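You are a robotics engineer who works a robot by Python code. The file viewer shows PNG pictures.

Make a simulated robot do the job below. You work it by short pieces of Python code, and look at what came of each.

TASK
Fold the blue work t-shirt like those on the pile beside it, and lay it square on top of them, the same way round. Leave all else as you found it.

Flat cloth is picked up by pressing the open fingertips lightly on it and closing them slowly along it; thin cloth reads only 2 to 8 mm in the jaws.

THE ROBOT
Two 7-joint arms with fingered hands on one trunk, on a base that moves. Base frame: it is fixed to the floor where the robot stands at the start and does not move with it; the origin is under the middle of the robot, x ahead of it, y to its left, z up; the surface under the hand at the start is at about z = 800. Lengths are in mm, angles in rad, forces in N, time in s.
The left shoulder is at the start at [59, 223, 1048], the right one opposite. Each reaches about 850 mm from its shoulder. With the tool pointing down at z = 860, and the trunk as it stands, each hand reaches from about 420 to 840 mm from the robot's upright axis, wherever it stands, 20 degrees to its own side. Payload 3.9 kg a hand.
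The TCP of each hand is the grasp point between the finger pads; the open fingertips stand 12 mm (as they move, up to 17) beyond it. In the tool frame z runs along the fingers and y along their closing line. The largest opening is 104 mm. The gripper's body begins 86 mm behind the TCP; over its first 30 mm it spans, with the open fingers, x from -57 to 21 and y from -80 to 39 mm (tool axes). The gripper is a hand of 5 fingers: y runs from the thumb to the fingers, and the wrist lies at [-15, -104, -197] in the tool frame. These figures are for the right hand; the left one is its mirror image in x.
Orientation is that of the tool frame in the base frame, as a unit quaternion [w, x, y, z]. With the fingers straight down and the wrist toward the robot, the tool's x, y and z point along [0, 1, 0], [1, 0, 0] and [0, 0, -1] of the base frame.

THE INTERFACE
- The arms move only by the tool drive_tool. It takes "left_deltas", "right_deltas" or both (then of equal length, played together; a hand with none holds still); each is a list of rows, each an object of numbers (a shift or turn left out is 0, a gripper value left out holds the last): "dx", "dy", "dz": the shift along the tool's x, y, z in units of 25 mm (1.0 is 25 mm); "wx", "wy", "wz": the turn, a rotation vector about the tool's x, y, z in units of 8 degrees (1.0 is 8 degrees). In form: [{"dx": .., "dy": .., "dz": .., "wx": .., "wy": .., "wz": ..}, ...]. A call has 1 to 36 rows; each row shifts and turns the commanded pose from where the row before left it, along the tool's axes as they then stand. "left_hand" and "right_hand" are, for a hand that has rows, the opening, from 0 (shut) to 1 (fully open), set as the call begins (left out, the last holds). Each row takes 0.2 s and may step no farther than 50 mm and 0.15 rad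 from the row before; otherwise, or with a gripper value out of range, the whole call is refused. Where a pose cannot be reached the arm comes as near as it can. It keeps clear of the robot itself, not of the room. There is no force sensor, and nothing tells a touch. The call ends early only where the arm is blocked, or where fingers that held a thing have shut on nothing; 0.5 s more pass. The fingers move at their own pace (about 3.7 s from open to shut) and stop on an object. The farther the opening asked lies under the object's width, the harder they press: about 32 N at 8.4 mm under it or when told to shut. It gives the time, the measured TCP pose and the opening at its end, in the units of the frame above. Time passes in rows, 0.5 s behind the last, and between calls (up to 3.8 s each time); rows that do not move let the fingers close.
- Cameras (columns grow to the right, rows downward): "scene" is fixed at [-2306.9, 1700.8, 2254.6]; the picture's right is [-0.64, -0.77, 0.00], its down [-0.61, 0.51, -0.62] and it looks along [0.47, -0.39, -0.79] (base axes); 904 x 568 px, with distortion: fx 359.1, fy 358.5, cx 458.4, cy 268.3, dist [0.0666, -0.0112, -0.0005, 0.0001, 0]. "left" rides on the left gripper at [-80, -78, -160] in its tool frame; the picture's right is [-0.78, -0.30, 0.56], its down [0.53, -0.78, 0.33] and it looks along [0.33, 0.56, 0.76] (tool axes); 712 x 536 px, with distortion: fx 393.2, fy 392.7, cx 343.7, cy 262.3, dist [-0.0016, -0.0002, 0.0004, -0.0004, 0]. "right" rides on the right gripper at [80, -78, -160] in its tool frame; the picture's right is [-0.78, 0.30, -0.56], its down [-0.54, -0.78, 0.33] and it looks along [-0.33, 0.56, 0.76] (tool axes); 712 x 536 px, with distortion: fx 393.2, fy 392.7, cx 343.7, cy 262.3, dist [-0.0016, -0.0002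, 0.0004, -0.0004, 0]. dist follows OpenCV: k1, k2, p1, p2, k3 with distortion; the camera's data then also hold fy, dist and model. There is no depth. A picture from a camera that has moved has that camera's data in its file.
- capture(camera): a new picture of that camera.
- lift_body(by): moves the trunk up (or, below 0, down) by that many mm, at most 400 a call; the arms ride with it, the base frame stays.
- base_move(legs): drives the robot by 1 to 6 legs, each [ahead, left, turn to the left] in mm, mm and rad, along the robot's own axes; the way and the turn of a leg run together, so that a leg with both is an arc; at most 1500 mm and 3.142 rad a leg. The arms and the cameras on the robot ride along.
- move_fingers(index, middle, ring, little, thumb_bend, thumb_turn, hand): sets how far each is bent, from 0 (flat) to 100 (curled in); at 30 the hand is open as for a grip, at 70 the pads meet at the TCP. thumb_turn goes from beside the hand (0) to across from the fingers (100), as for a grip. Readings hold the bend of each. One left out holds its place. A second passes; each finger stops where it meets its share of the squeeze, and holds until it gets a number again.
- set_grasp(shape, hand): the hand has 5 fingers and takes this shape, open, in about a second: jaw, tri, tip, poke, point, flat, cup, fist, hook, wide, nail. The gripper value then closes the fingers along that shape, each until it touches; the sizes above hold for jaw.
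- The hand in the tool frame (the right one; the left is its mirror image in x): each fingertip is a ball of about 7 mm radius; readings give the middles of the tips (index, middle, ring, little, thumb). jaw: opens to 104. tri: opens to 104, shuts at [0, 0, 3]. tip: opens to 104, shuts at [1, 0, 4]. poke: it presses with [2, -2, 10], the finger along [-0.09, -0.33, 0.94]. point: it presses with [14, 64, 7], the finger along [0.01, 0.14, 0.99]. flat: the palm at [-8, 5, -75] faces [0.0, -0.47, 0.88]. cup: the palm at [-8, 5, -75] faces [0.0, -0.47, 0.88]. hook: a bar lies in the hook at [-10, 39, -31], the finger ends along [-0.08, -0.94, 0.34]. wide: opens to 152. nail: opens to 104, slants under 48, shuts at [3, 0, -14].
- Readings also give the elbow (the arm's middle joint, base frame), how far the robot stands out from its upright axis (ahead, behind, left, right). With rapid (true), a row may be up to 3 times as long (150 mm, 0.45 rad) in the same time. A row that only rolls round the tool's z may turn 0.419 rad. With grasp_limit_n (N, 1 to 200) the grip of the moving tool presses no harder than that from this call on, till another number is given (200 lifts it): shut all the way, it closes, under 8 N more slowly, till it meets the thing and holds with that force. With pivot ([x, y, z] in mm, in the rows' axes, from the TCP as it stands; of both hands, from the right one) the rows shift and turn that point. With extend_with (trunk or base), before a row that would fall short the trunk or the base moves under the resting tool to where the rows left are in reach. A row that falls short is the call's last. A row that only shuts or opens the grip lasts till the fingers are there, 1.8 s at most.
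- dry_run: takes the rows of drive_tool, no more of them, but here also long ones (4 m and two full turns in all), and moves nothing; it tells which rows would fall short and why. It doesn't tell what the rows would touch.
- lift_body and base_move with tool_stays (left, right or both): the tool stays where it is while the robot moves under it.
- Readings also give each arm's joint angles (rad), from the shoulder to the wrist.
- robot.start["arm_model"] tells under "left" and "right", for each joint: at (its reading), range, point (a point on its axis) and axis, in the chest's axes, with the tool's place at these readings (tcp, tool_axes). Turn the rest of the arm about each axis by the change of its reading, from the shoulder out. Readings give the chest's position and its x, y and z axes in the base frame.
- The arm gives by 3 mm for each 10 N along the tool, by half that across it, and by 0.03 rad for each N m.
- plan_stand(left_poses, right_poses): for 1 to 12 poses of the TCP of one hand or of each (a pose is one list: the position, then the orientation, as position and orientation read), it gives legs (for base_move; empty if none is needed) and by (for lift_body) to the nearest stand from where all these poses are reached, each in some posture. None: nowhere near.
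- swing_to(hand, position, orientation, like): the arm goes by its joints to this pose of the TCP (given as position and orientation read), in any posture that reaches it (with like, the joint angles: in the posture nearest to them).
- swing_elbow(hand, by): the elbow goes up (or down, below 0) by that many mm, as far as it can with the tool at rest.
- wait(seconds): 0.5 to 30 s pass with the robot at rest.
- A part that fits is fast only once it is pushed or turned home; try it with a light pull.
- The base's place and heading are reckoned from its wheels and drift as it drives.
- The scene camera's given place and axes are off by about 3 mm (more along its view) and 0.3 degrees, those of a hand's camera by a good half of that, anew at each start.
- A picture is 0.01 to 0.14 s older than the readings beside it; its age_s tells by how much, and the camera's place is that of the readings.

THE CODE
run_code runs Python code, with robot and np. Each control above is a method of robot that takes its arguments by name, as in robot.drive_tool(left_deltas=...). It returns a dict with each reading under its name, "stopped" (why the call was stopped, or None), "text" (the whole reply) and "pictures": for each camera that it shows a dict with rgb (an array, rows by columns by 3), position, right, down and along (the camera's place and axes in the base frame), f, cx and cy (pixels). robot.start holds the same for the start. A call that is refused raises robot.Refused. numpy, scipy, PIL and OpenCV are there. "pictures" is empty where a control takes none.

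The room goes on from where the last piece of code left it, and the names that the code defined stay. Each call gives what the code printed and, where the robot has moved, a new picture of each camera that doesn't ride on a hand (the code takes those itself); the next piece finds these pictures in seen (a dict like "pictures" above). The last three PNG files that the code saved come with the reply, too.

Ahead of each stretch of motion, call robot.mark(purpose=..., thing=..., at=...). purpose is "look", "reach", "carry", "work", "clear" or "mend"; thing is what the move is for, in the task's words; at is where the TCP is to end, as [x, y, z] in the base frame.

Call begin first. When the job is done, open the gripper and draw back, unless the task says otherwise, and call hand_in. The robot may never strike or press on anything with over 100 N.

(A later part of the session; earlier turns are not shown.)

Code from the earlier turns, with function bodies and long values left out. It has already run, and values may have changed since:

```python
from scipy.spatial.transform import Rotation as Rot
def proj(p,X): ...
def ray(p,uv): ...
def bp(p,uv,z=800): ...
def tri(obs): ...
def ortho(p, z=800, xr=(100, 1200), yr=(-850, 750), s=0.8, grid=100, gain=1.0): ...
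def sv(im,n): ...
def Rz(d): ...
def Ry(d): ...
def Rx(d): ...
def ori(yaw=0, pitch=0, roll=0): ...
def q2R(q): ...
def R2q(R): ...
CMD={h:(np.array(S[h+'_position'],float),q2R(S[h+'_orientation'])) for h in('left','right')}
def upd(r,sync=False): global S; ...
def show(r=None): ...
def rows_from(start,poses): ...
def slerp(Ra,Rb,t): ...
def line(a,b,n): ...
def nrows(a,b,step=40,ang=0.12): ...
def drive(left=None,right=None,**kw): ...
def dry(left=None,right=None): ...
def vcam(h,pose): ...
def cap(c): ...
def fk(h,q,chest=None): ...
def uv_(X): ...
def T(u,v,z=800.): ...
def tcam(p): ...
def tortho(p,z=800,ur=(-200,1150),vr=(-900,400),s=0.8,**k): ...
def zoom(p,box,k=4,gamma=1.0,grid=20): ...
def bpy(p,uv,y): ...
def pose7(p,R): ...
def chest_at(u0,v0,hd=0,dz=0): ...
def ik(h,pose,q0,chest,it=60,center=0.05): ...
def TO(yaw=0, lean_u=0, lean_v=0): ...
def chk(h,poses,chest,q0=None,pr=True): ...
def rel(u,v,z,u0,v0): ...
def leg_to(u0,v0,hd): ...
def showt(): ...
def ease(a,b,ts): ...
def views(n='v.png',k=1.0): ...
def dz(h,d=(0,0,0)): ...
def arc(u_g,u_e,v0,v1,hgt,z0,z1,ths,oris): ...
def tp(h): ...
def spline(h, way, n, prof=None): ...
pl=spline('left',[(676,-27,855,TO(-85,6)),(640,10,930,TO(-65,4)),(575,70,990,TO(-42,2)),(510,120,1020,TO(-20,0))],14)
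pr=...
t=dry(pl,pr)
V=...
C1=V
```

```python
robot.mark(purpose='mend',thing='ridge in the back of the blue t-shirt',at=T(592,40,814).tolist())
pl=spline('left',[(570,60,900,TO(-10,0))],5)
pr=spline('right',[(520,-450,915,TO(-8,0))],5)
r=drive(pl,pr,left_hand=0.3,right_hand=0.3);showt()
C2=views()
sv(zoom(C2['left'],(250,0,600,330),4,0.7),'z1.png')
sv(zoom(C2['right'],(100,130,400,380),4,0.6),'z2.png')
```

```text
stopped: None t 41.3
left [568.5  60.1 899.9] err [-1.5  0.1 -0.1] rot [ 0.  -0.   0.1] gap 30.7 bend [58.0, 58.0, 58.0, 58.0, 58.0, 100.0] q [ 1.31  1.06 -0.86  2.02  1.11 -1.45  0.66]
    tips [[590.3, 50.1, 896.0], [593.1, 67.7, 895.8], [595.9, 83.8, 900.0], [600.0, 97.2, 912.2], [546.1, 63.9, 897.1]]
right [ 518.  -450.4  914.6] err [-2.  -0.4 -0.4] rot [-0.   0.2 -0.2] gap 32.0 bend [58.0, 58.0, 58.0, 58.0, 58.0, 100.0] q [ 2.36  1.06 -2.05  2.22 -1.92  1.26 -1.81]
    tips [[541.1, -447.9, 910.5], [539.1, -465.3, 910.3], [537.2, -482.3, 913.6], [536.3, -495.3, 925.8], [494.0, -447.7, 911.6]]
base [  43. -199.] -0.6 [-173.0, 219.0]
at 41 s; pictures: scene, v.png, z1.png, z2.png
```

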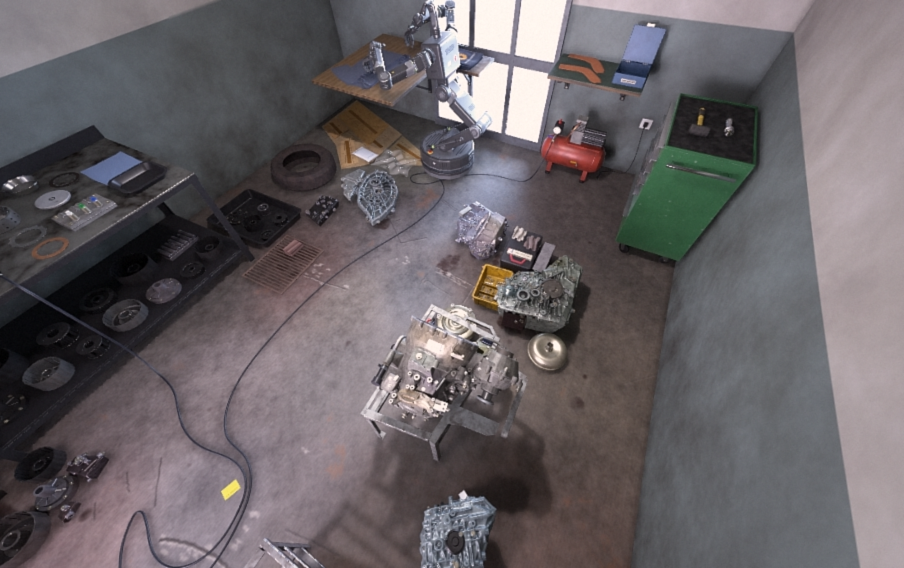

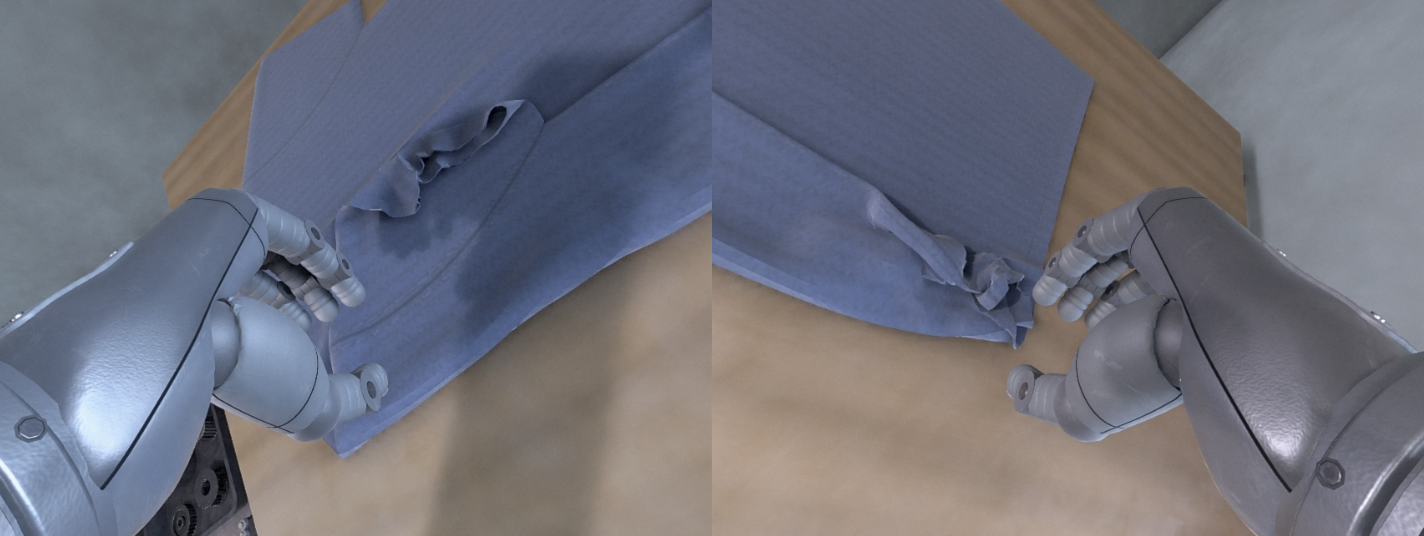

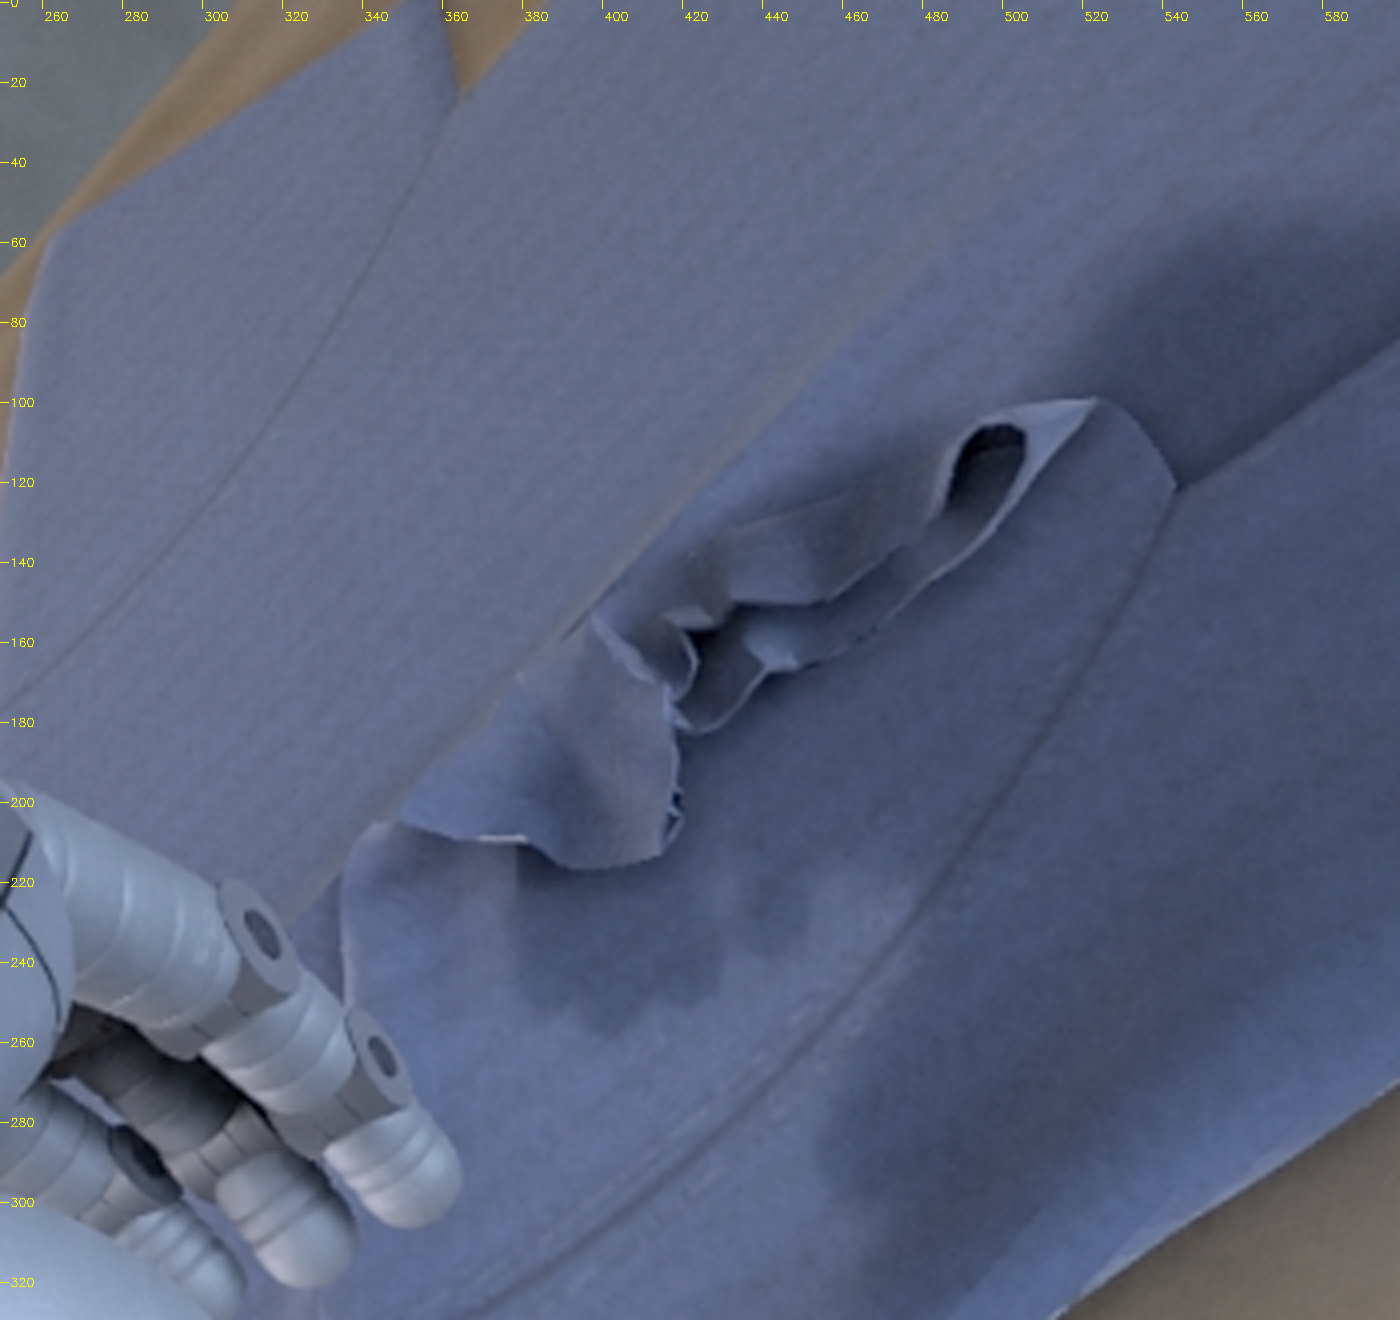

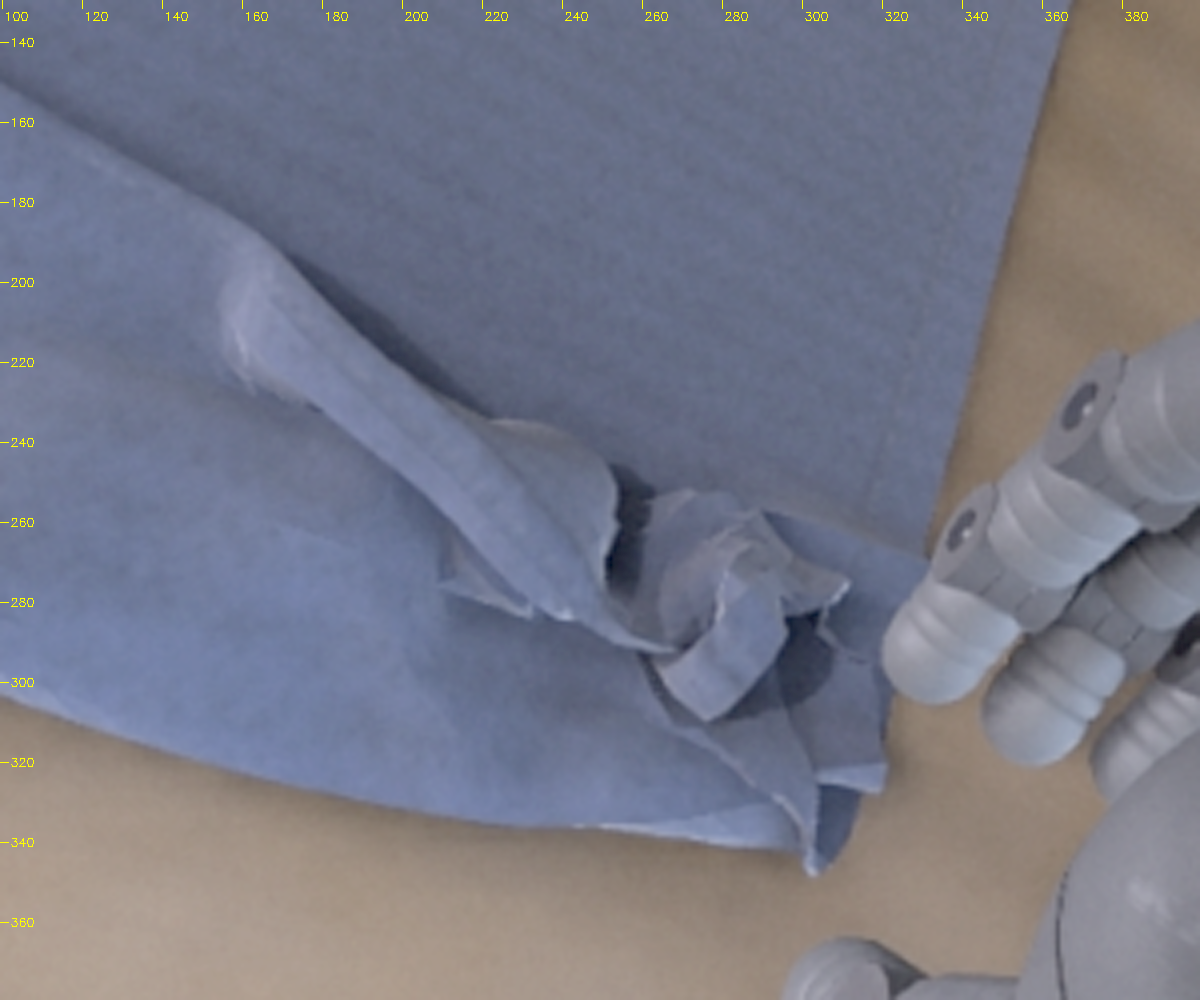

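```python
for n,h,a,b in [('slv tip','left',(445,200),(415,213)),('slv low','left',(505,117),(523,99)),('armpit','left',(520.5,128),(543,122)),('slv top bend','left',(384,213),(337,212)),('far armpit','left',(372,80),(365,24)),
 ('hem corner','right',(177.5,287.5),(276,309)),('hem fold','right',(206,317),(302,348)),('hem b','right',(220.5,299),(320,327)),('hem c','right',(208,256),(311,275)),('hem d','right',(168,275),(268,292))]:
    X,e=tri([(C1[h],a),(C2[h],b)]);print(n,np.round(uv_(X),1),[x.tolist() for x in e])
pl=spline('left',[(588,42,840,TO(0,1)),(590,40,817,TO(0,1)),(590,40,812.3,TO(0,1))],7)
pr=spline('right',[(555,-345,845,TO(0,1)),(562,-332,818,TO(0,1)),(562,-332,812.8,TO(0,1))],7)
r=drive(pl,pr);showt()
```

```text
slv tip [664.5   0.9 809.4] [[-0.4, -0.4], [0.4, 0.8]]
slv low [ 674.9 -109.8  808.7] [[-0.2, -0.9], [0.1, 1.5]]
armpit [ 654.1 -107.4  801.4] [[-0.0, -0.0], [0.0, 0.1]]
slv top bend [724.8  52.1 807. ] [[-0.8, -1.4], [0.9, 2.1]]
far armpit [916.1 -96.2 797.9] [[0.1, -1.0], [-0.2, 1.4]]
hem corner [ 559.8 -451.3  816.4] [[-0.0, 0.6], [0.1, -0.8]]
hem fold [ 543.2 -484.4  805.3] [[-0.1, 0.7], [0.2, -0.9]]
hem b [ 561.7 -491.8  812.4] [[-0.1, 0.6], [0.1, -0.7]]
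hem c [ 595.1 -468.6  822.7] [[0.0, 1.2], [0.1, -1.4]]
hem d [ 567.  -440.   821.5] [[0.0, 0.3], [0.1, -0.3]]
Traceback (most recent call last):
  File "code36", line 7, in <module>
    r=drive(pl,pr);showt()
  File "code3", line 43, in drive
    r=robot.drive_tool(**a,**kw)
Refused: row 1 steps farther than a row can; nothing moved
at 41 s; pictures: scene
```

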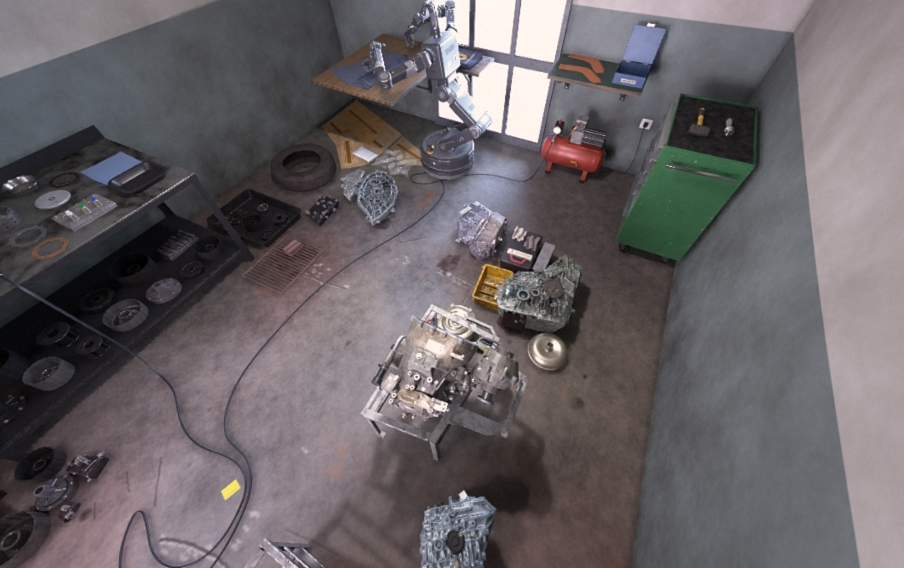

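```python
def okrows(h,path,ms=46,ma=0.14):
    a=CMD[h]
    for b in path:
        if np.linalg.norm(b[0]-a[0])>ms or Rot.from_matrix(a[1].T@b[1]).magnitude()>ma: return False
        a=b
    return True
def plan(L=None,R=None,n=4,ms=46,prof=None):
    while True:
        pl=spline('left',L,n,prof) if L else None; pr=spline('right',R,n,prof) if R else None
        if (pl is None or okrows('left',pl,ms)) and (pr is None or okrows('right',pr,ms)): return pl,pr
        n+=1
def go(L=None,R=None,n=4,ms=46,prof=None,**kw):
    pl,pr=plan(L,R,n,ms,prof)
    t=dry(pl,pr)
    if 'every row' not in t: print('NOT RUN',t); return None
    r=drive(pl,pr,**kw); showt(); return r
r=go([(588,42,840,TO(0,1)),(590,40,817,TO(0,1)),(590,40,812.3,TO(0,1))],[(550,-365,855,TO(0,1)),(562,-332,820,TO(0,1)),(562,-332,812.8,TO(0,1))],7)
```

```text
stopped: None t 43.6
left [588.5  41.  815.2] err [-1.5  1.   2.9] rot [-0.  -0.2  0.3] gap 30.9 bend [58.0, 58.0, 58.0, 58.0, 58.0, 100.0] q [ 1.18  0.96 -0.99  1.99  0.8  -1.38  0.92]
    tips [[611.8, 35.0, 811.8], [611.4, 52.8, 811.5], [611.3, 69.1, 815.7], [612.6, 83.0, 827.9], [565.9, 40.7, 811.9]]
right [ 560.2 -332.3  815.1] err [-1.8 -0.3  2.3] rot [ 0.  -0.3 -0.2] gap 30.7 bend [58.0, 58.0, 58.0, 58.0, 58.0, 100.0] q [ 2.05  0.66 -2.07  2.06 -2.22  1.12 -1.52]
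    tips [[582.8, -326.6, 811.6], [582.0, -342.9, 812.1], [583.7, -361.2, 814.8], [584.3, -374.2, 827.0], [537.2, -332.3, 811.3]]
base [  43. -199.] -0.6 [-173.0, 219.0]
at 44 s; pictures: scene
```

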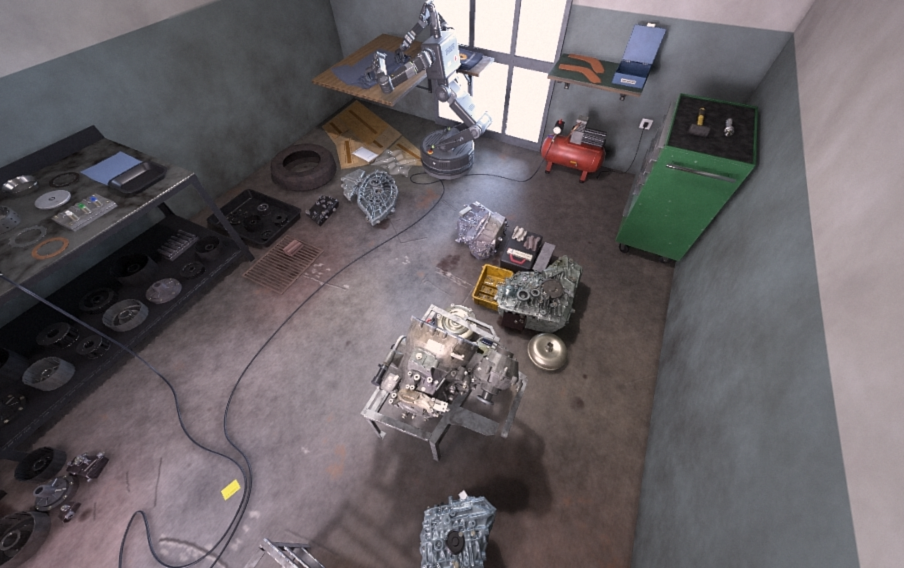

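```python
V0=views('v0.png')
r=go([(540,42,813.2,TO(0,1))],[(534,-332,813.4,TO(0,1))],6)
V=views()
sv(np.vstack([tortho(V[c],804,(450,1080),(-620,300),1.3,grid=50,gain=1.4) for c in V]),'m.png')
```

```text
stopped: None t 45.4
left [540.5  42.2 815.3] err [0.5 0.2 2.1] rot [-0.  -0.2  0.3] gap 31.7 bend [59.0, 58.0, 58.0, 58.0, 59.0, 100.0] q [ 1.12  1.06 -0.97  2.18  0.79 -1.4   1.01]
    tips [[562.1, 35.7, 812.8], [563.8, 52.1, 811.4], [563.2, 70.3, 815.8], [564.6, 84.2, 828.0], [517.8, 41.9, 812.0]]
right [ 533.7 -332.   815. ] err [-0.3  0.   1.6] rot [ 0.  -0.3 -0.1] gap 32.2 bend [58.0, 58.0, 58.0, 58.0, 58.0, 100.0] q [ 2.06  0.68 -2.08  2.16 -2.25  1.16 -1.46]
    tips [[556.3, -326.2, 811.5], [556.5, -343.8, 812.3], [557.3, -360.8, 814.7], [557.9, -373.8, 826.9], [510.4, -332.2, 812.1]]
base [  43. -199.] -0.6 [-173.0, 219.0]
at 45 s; pictures: scene, v0.png, v.png, m.png
```

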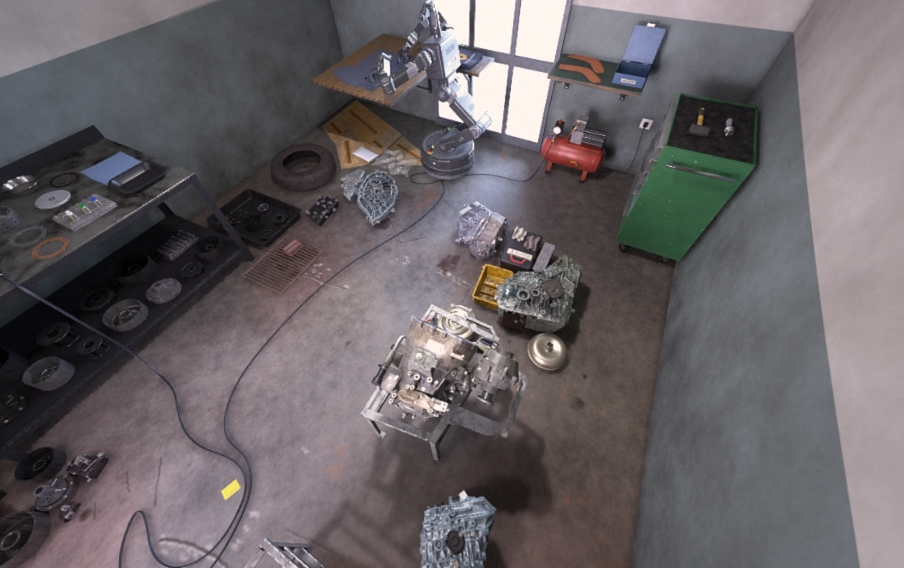

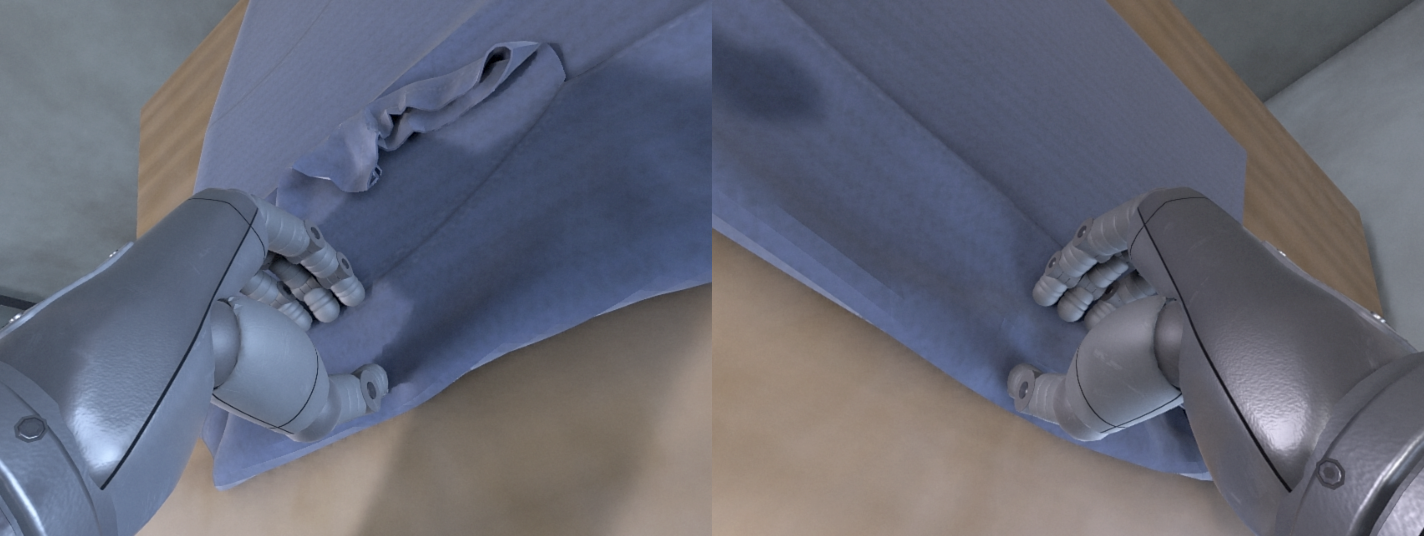

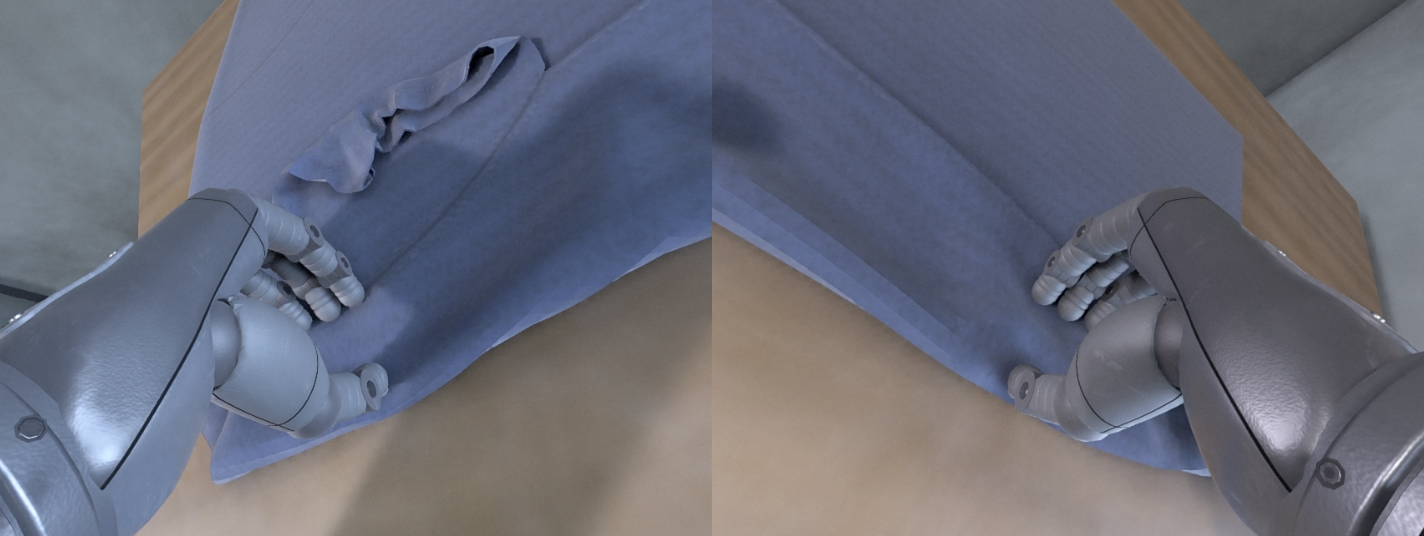

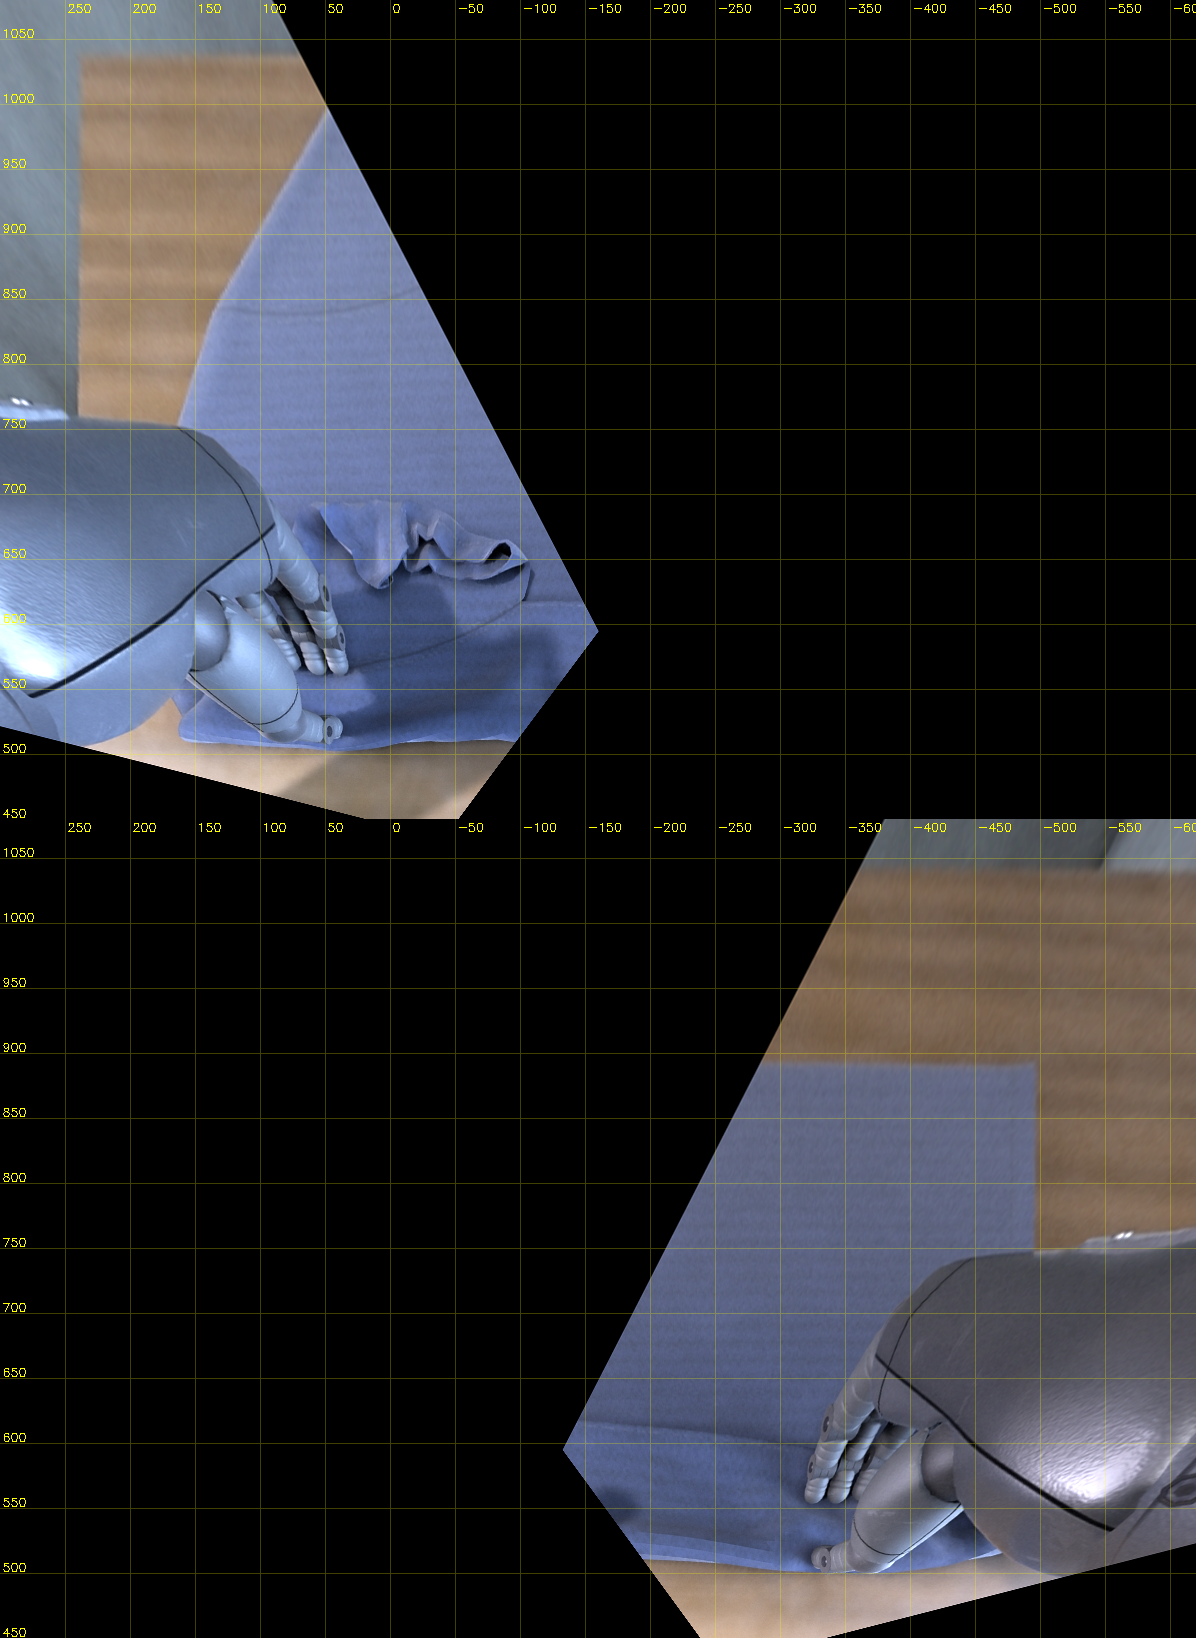

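```python
robot.mark(purpose='work',thing='draw the blue t-shirt nearer',at=T(480,42,813).tolist())
r=go([(480,42,813.2,TO(0,1))],[(474,-332,813.4,TO(0,1))],6)
V=views()
sv(np.vstack([tortho(V[c],803,(400,1030),(-620,300),1.3,grid=50,gain=1.4) for c in V]),'m.png')
```

```text
stopped: None t 47.1
left [479.9  42.1 815.6] err [-0.1  0.1  2.4] rot [-0.  -0.2  0.2] gap 31.7 bend [58.0, 58.0, 58.0, 58.0, 57.0, 100.0] q [ 1.04  1.18 -0.95  2.39  0.78 -1.43  1.13]
    tips [[502.7, 36.3, 811.6], [502.3, 52.9, 811.1], [502.7, 70.1, 816.1], [504.1, 84.1, 828.3], [456.3, 42.4, 812.0]]
right [ 473.4 -332.1  815.2] err [-0.6 -0.1  1.8] rot [ 0.1 -0.2 -0.2] gap 31.2 bend [58.0, 59.0, 58.0, 58.0, 58.0, 100.0] q [ 2.06  0.72 -2.08  2.37 -2.31  1.29 -1.32]
    tips [[496.0, -326.4, 811.7], [495.0, -343.7, 812.9], [496.9, -361.0, 814.8], [497.4, -374.0, 827.0], [450.0, -332.3, 812.3]]
base [  43. -199.] -0.6 [-173.0, 219.0]
at 47 s; pictures: scene, v.png, m.png
```

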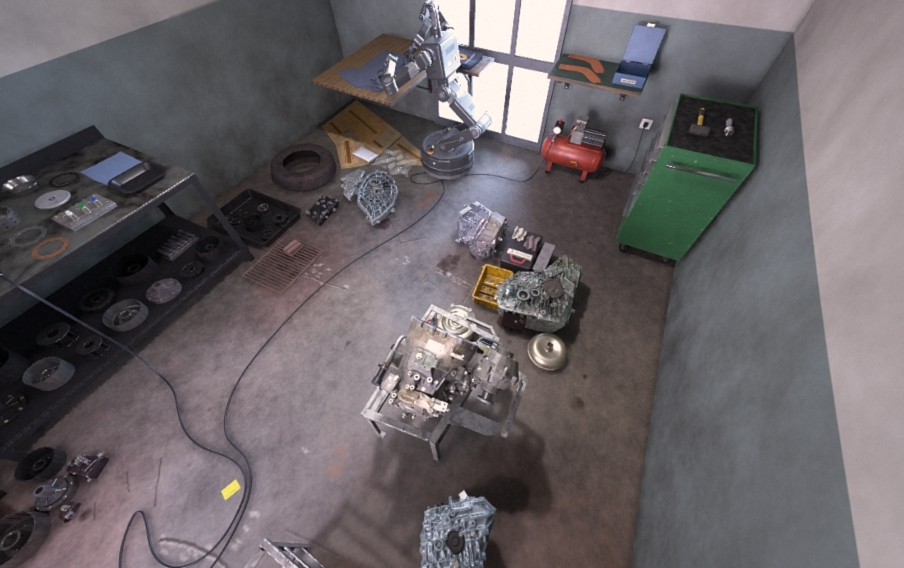

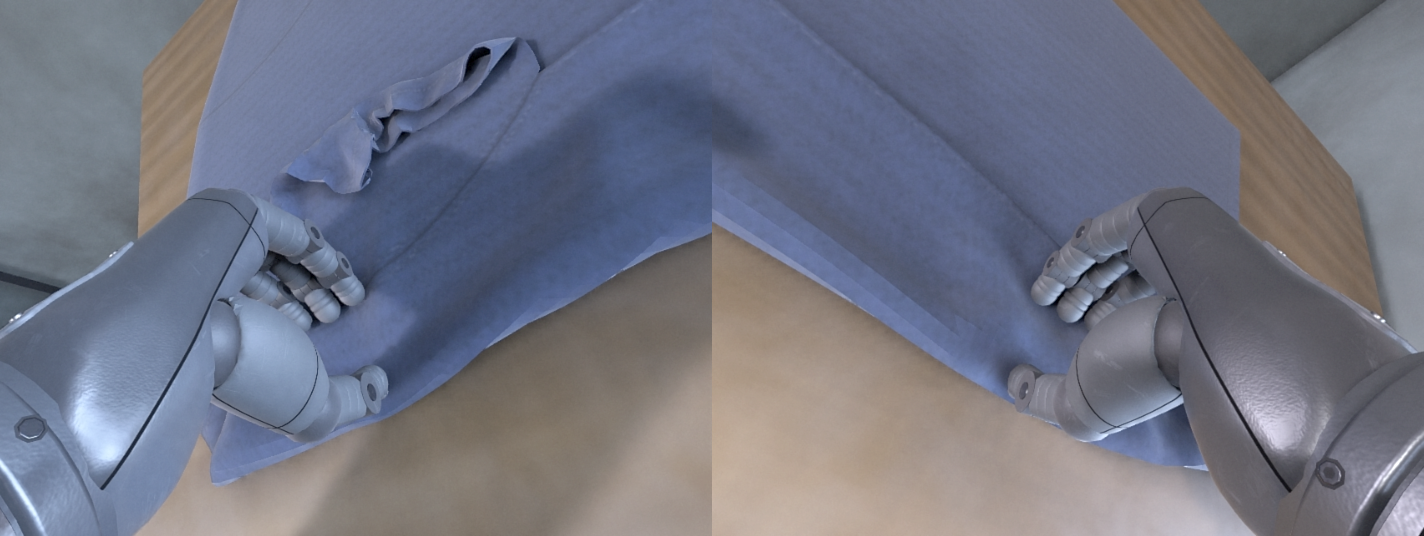

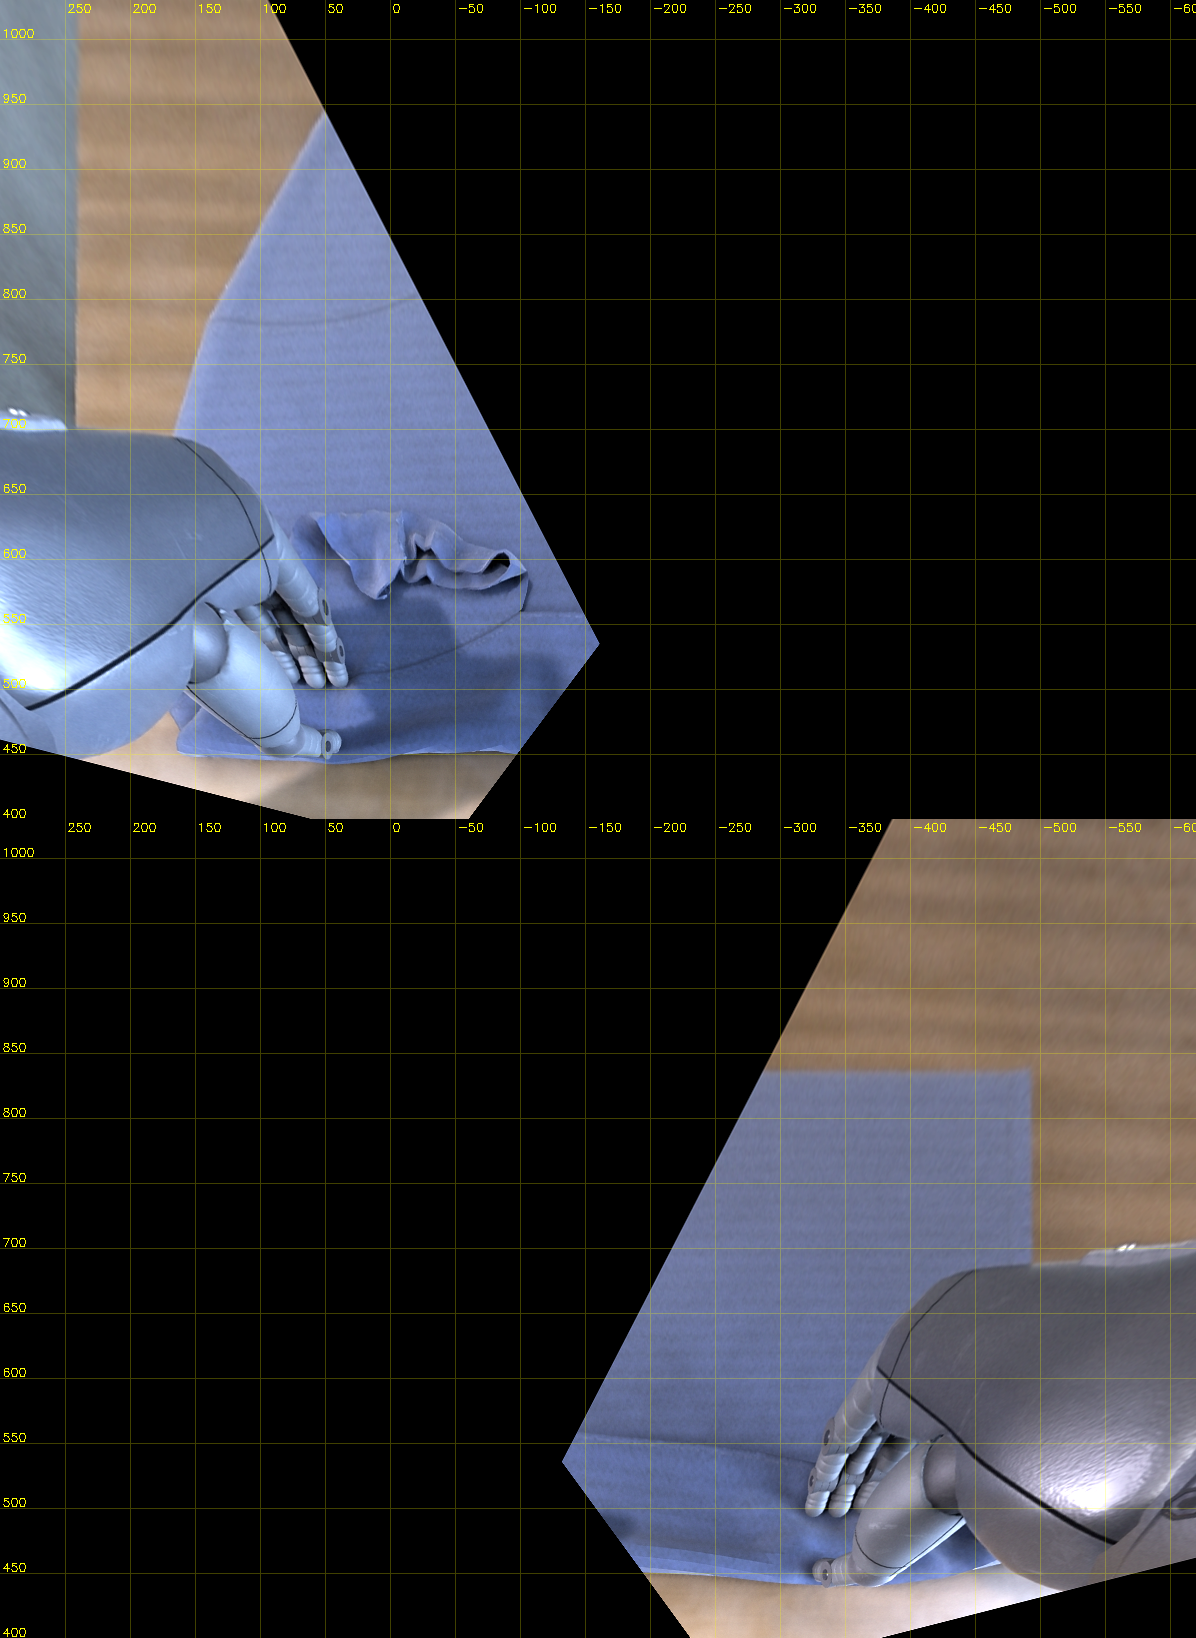

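```python
robot.mark(purpose='mend',thing='curled sleeve tip and hem corner of the blue t-shirt',at=T(545,25,865).tolist())
r=go([(482,42,835,TO(0,1)),(510,35,860,TO(0,2)),(545,25,865,TO(0,3))],[(474,-335,840,TO(0,1)),(465,-400,875,TO(0,0)),(455,-470,875,TO(0,0))],7)
D1=views()
sv(zoom(D1['left'],(250,80,560,380),4,0.7),'z1.png')
sv(zoom(D1['right'],(100,130,400,400),4,0.6),'z2.png')
```

```text
stopped: None t 49.4
left [543.9  25.2 865.9] err [-1.1  0.2  0.9] rot [-0.1  0.3  0.1] gap 30.7 bend [58.0, 58.0, 58.0, 58.0, 58.0, 100.0] q [ 1.24  1.   -0.94  2.2   0.86 -1.54  1.02]
    tips [[566.8, 19.5, 862.5], [567.0, 36.3, 863.2], [566.8, 53.3, 867.1], [567.8, 67.2, 879.4], [520.4, 25.6, 861.7]]
right [ 452.6 -470.4  874.7] err [-2.4 -0.4 -0.3] rot [ 0.   0.  -0.1] gap 30.4 bend [58.0, 58.0, 58.0, 58.0, 58.0, 100.0] q [ 2.37  1.32 -2.15  2.44 -2.05  1.2  -1.94]
    tips [[475.1, -464.6, 870.7], [474.6, -481.3, 870.7], [476.1, -499.2, 873.8], [477.0, -512.2, 886.0], [429.2, -470.6, 872.3]]
base [  43. -199.] -0.6 [-173.0, 219.0]
at 49 s; pictures: scene, v.png, z1.png, z2.png
```

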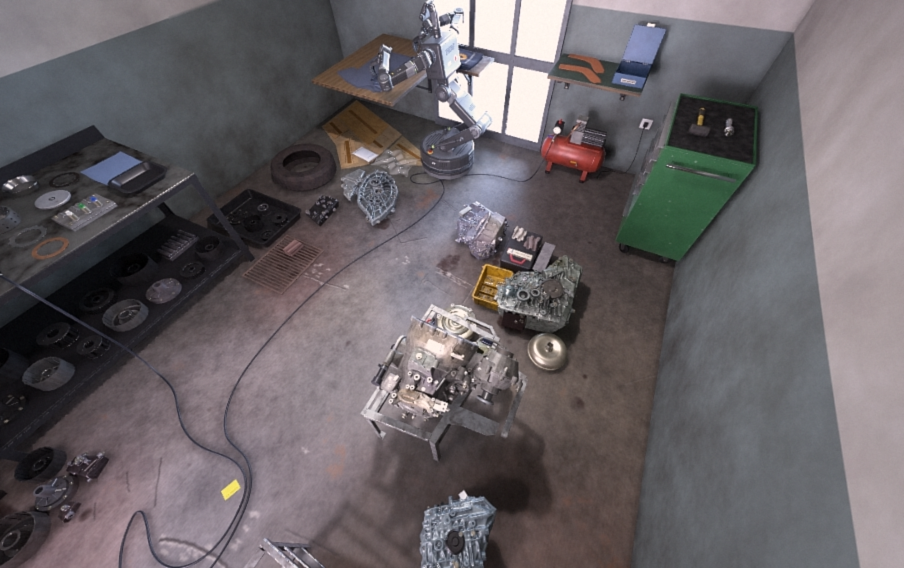

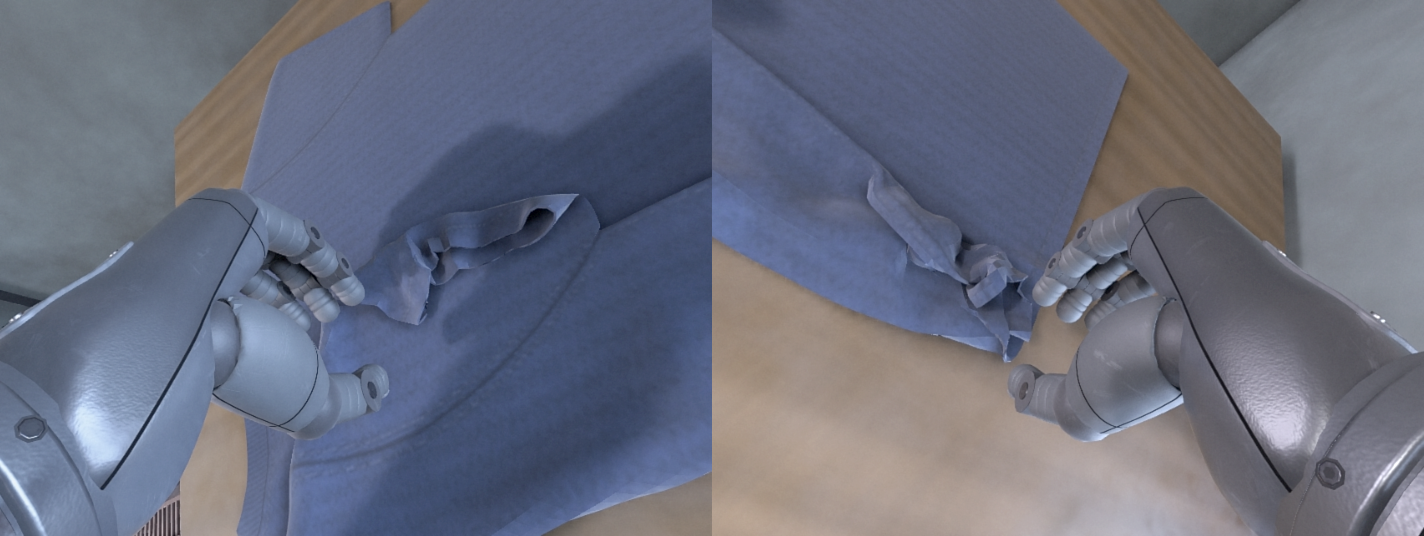

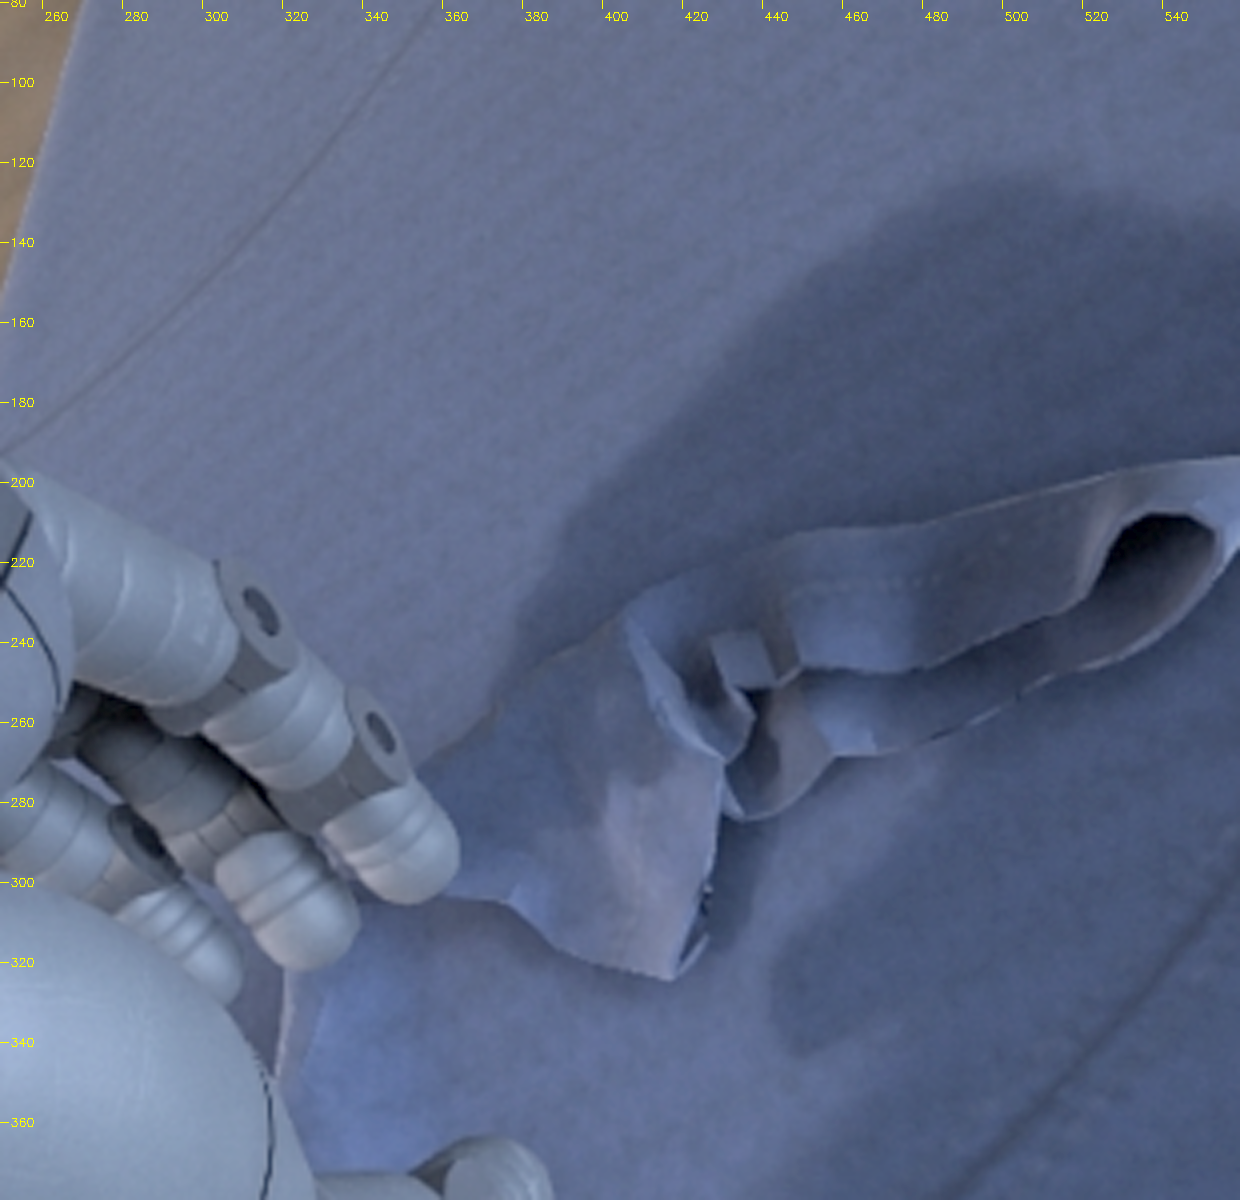

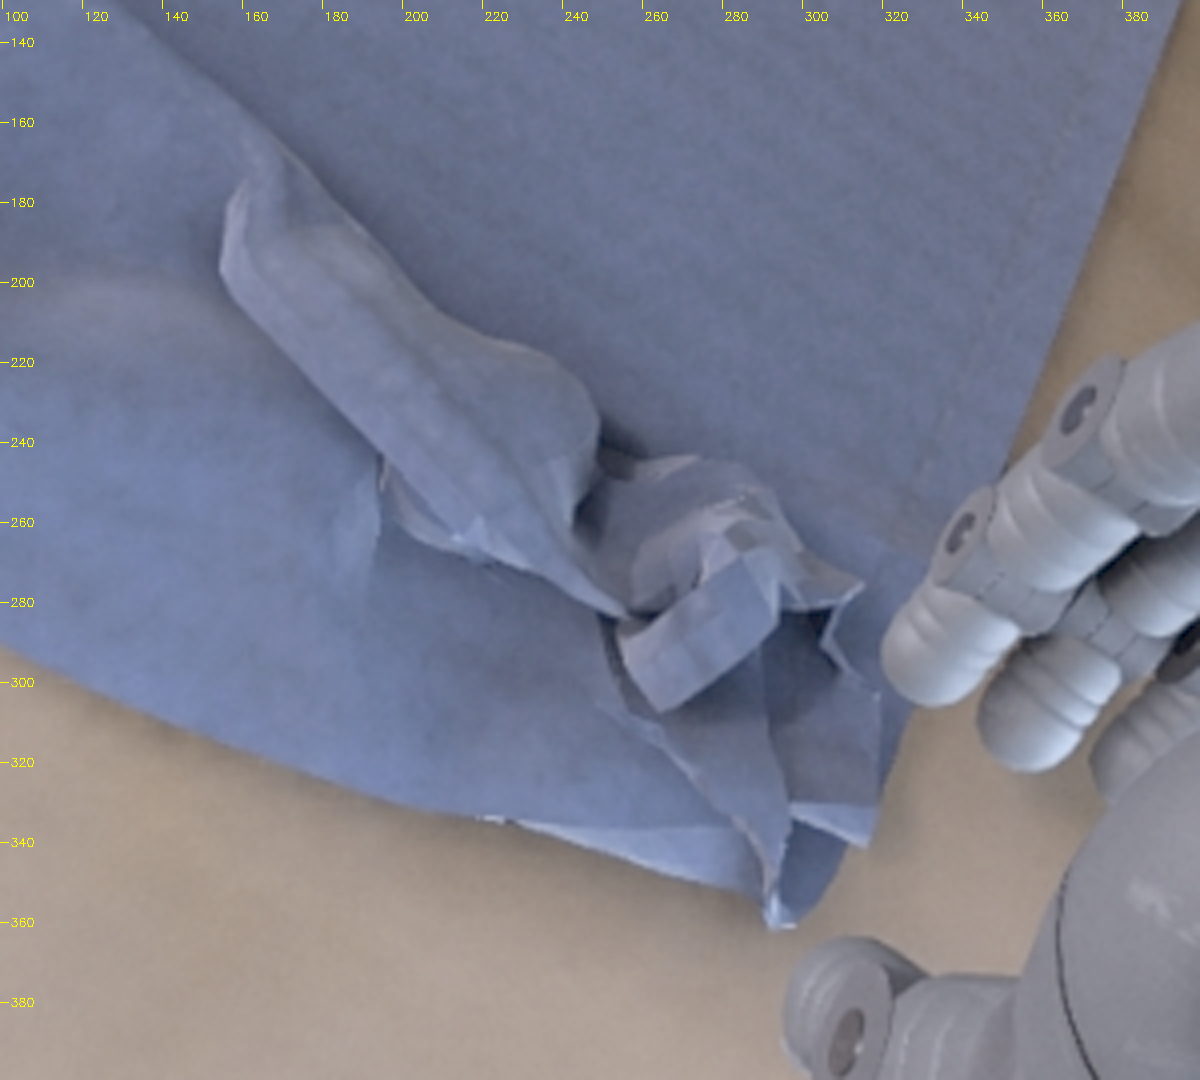

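```python
sv(zoom(V['left'],(250,60,450,230),5,0.7,10),'z1.png')
for n,uv,z in [('corner',(264,307),816),('d',(254,285),821),('c',(315,276),822),('b',(316,341),812),('fold',(294,361),805),('tab root',(283,264),826)]:
    print(n,np.round(uv_(bp(D1['right'],uv,z)),1))
for n,a,b in [('tip',(360,191),(417,324)),('notch',(375,137),(430,270)),('low',(528,40),(579,195))]:
    X,e=tri([(V['left'],a),(D1['left'],b)]);print(n,np.round(uv_(X),1),[x.tolist() for x in e])
sv(np.hstack([tortho(D1['left'],809,(480,700),(-130,130),2.8,grid=20,gain=1.5),tortho(D1['right'],816,(400,620),(-560,-320),2.8,grid=20,gain=1.6)]),'m.png')
```

```text
corner [ 473.1 -446.6  816. ]
d [ 479.9 -433.9  821. ]
c [ 508.  -467.1  822. ]
b [ 472.7 -488.9  812. ]
fold [ 456.5 -482.5  805. ]
tab root [ 500.1 -442.9  826. ]
tip [556.8   8.  814.3] [[-0.1, 0.1], [0.1, -0.0]]
notch [581.  -14.4 817.9] [[-0.6, 0.3], [0.6, -0.2]]
low [ 576.2 -103.2  809.8] [[-3.6, 1.9], [3.7, -1.1]]
at 49 s; pictures: z1.png, m.png
```

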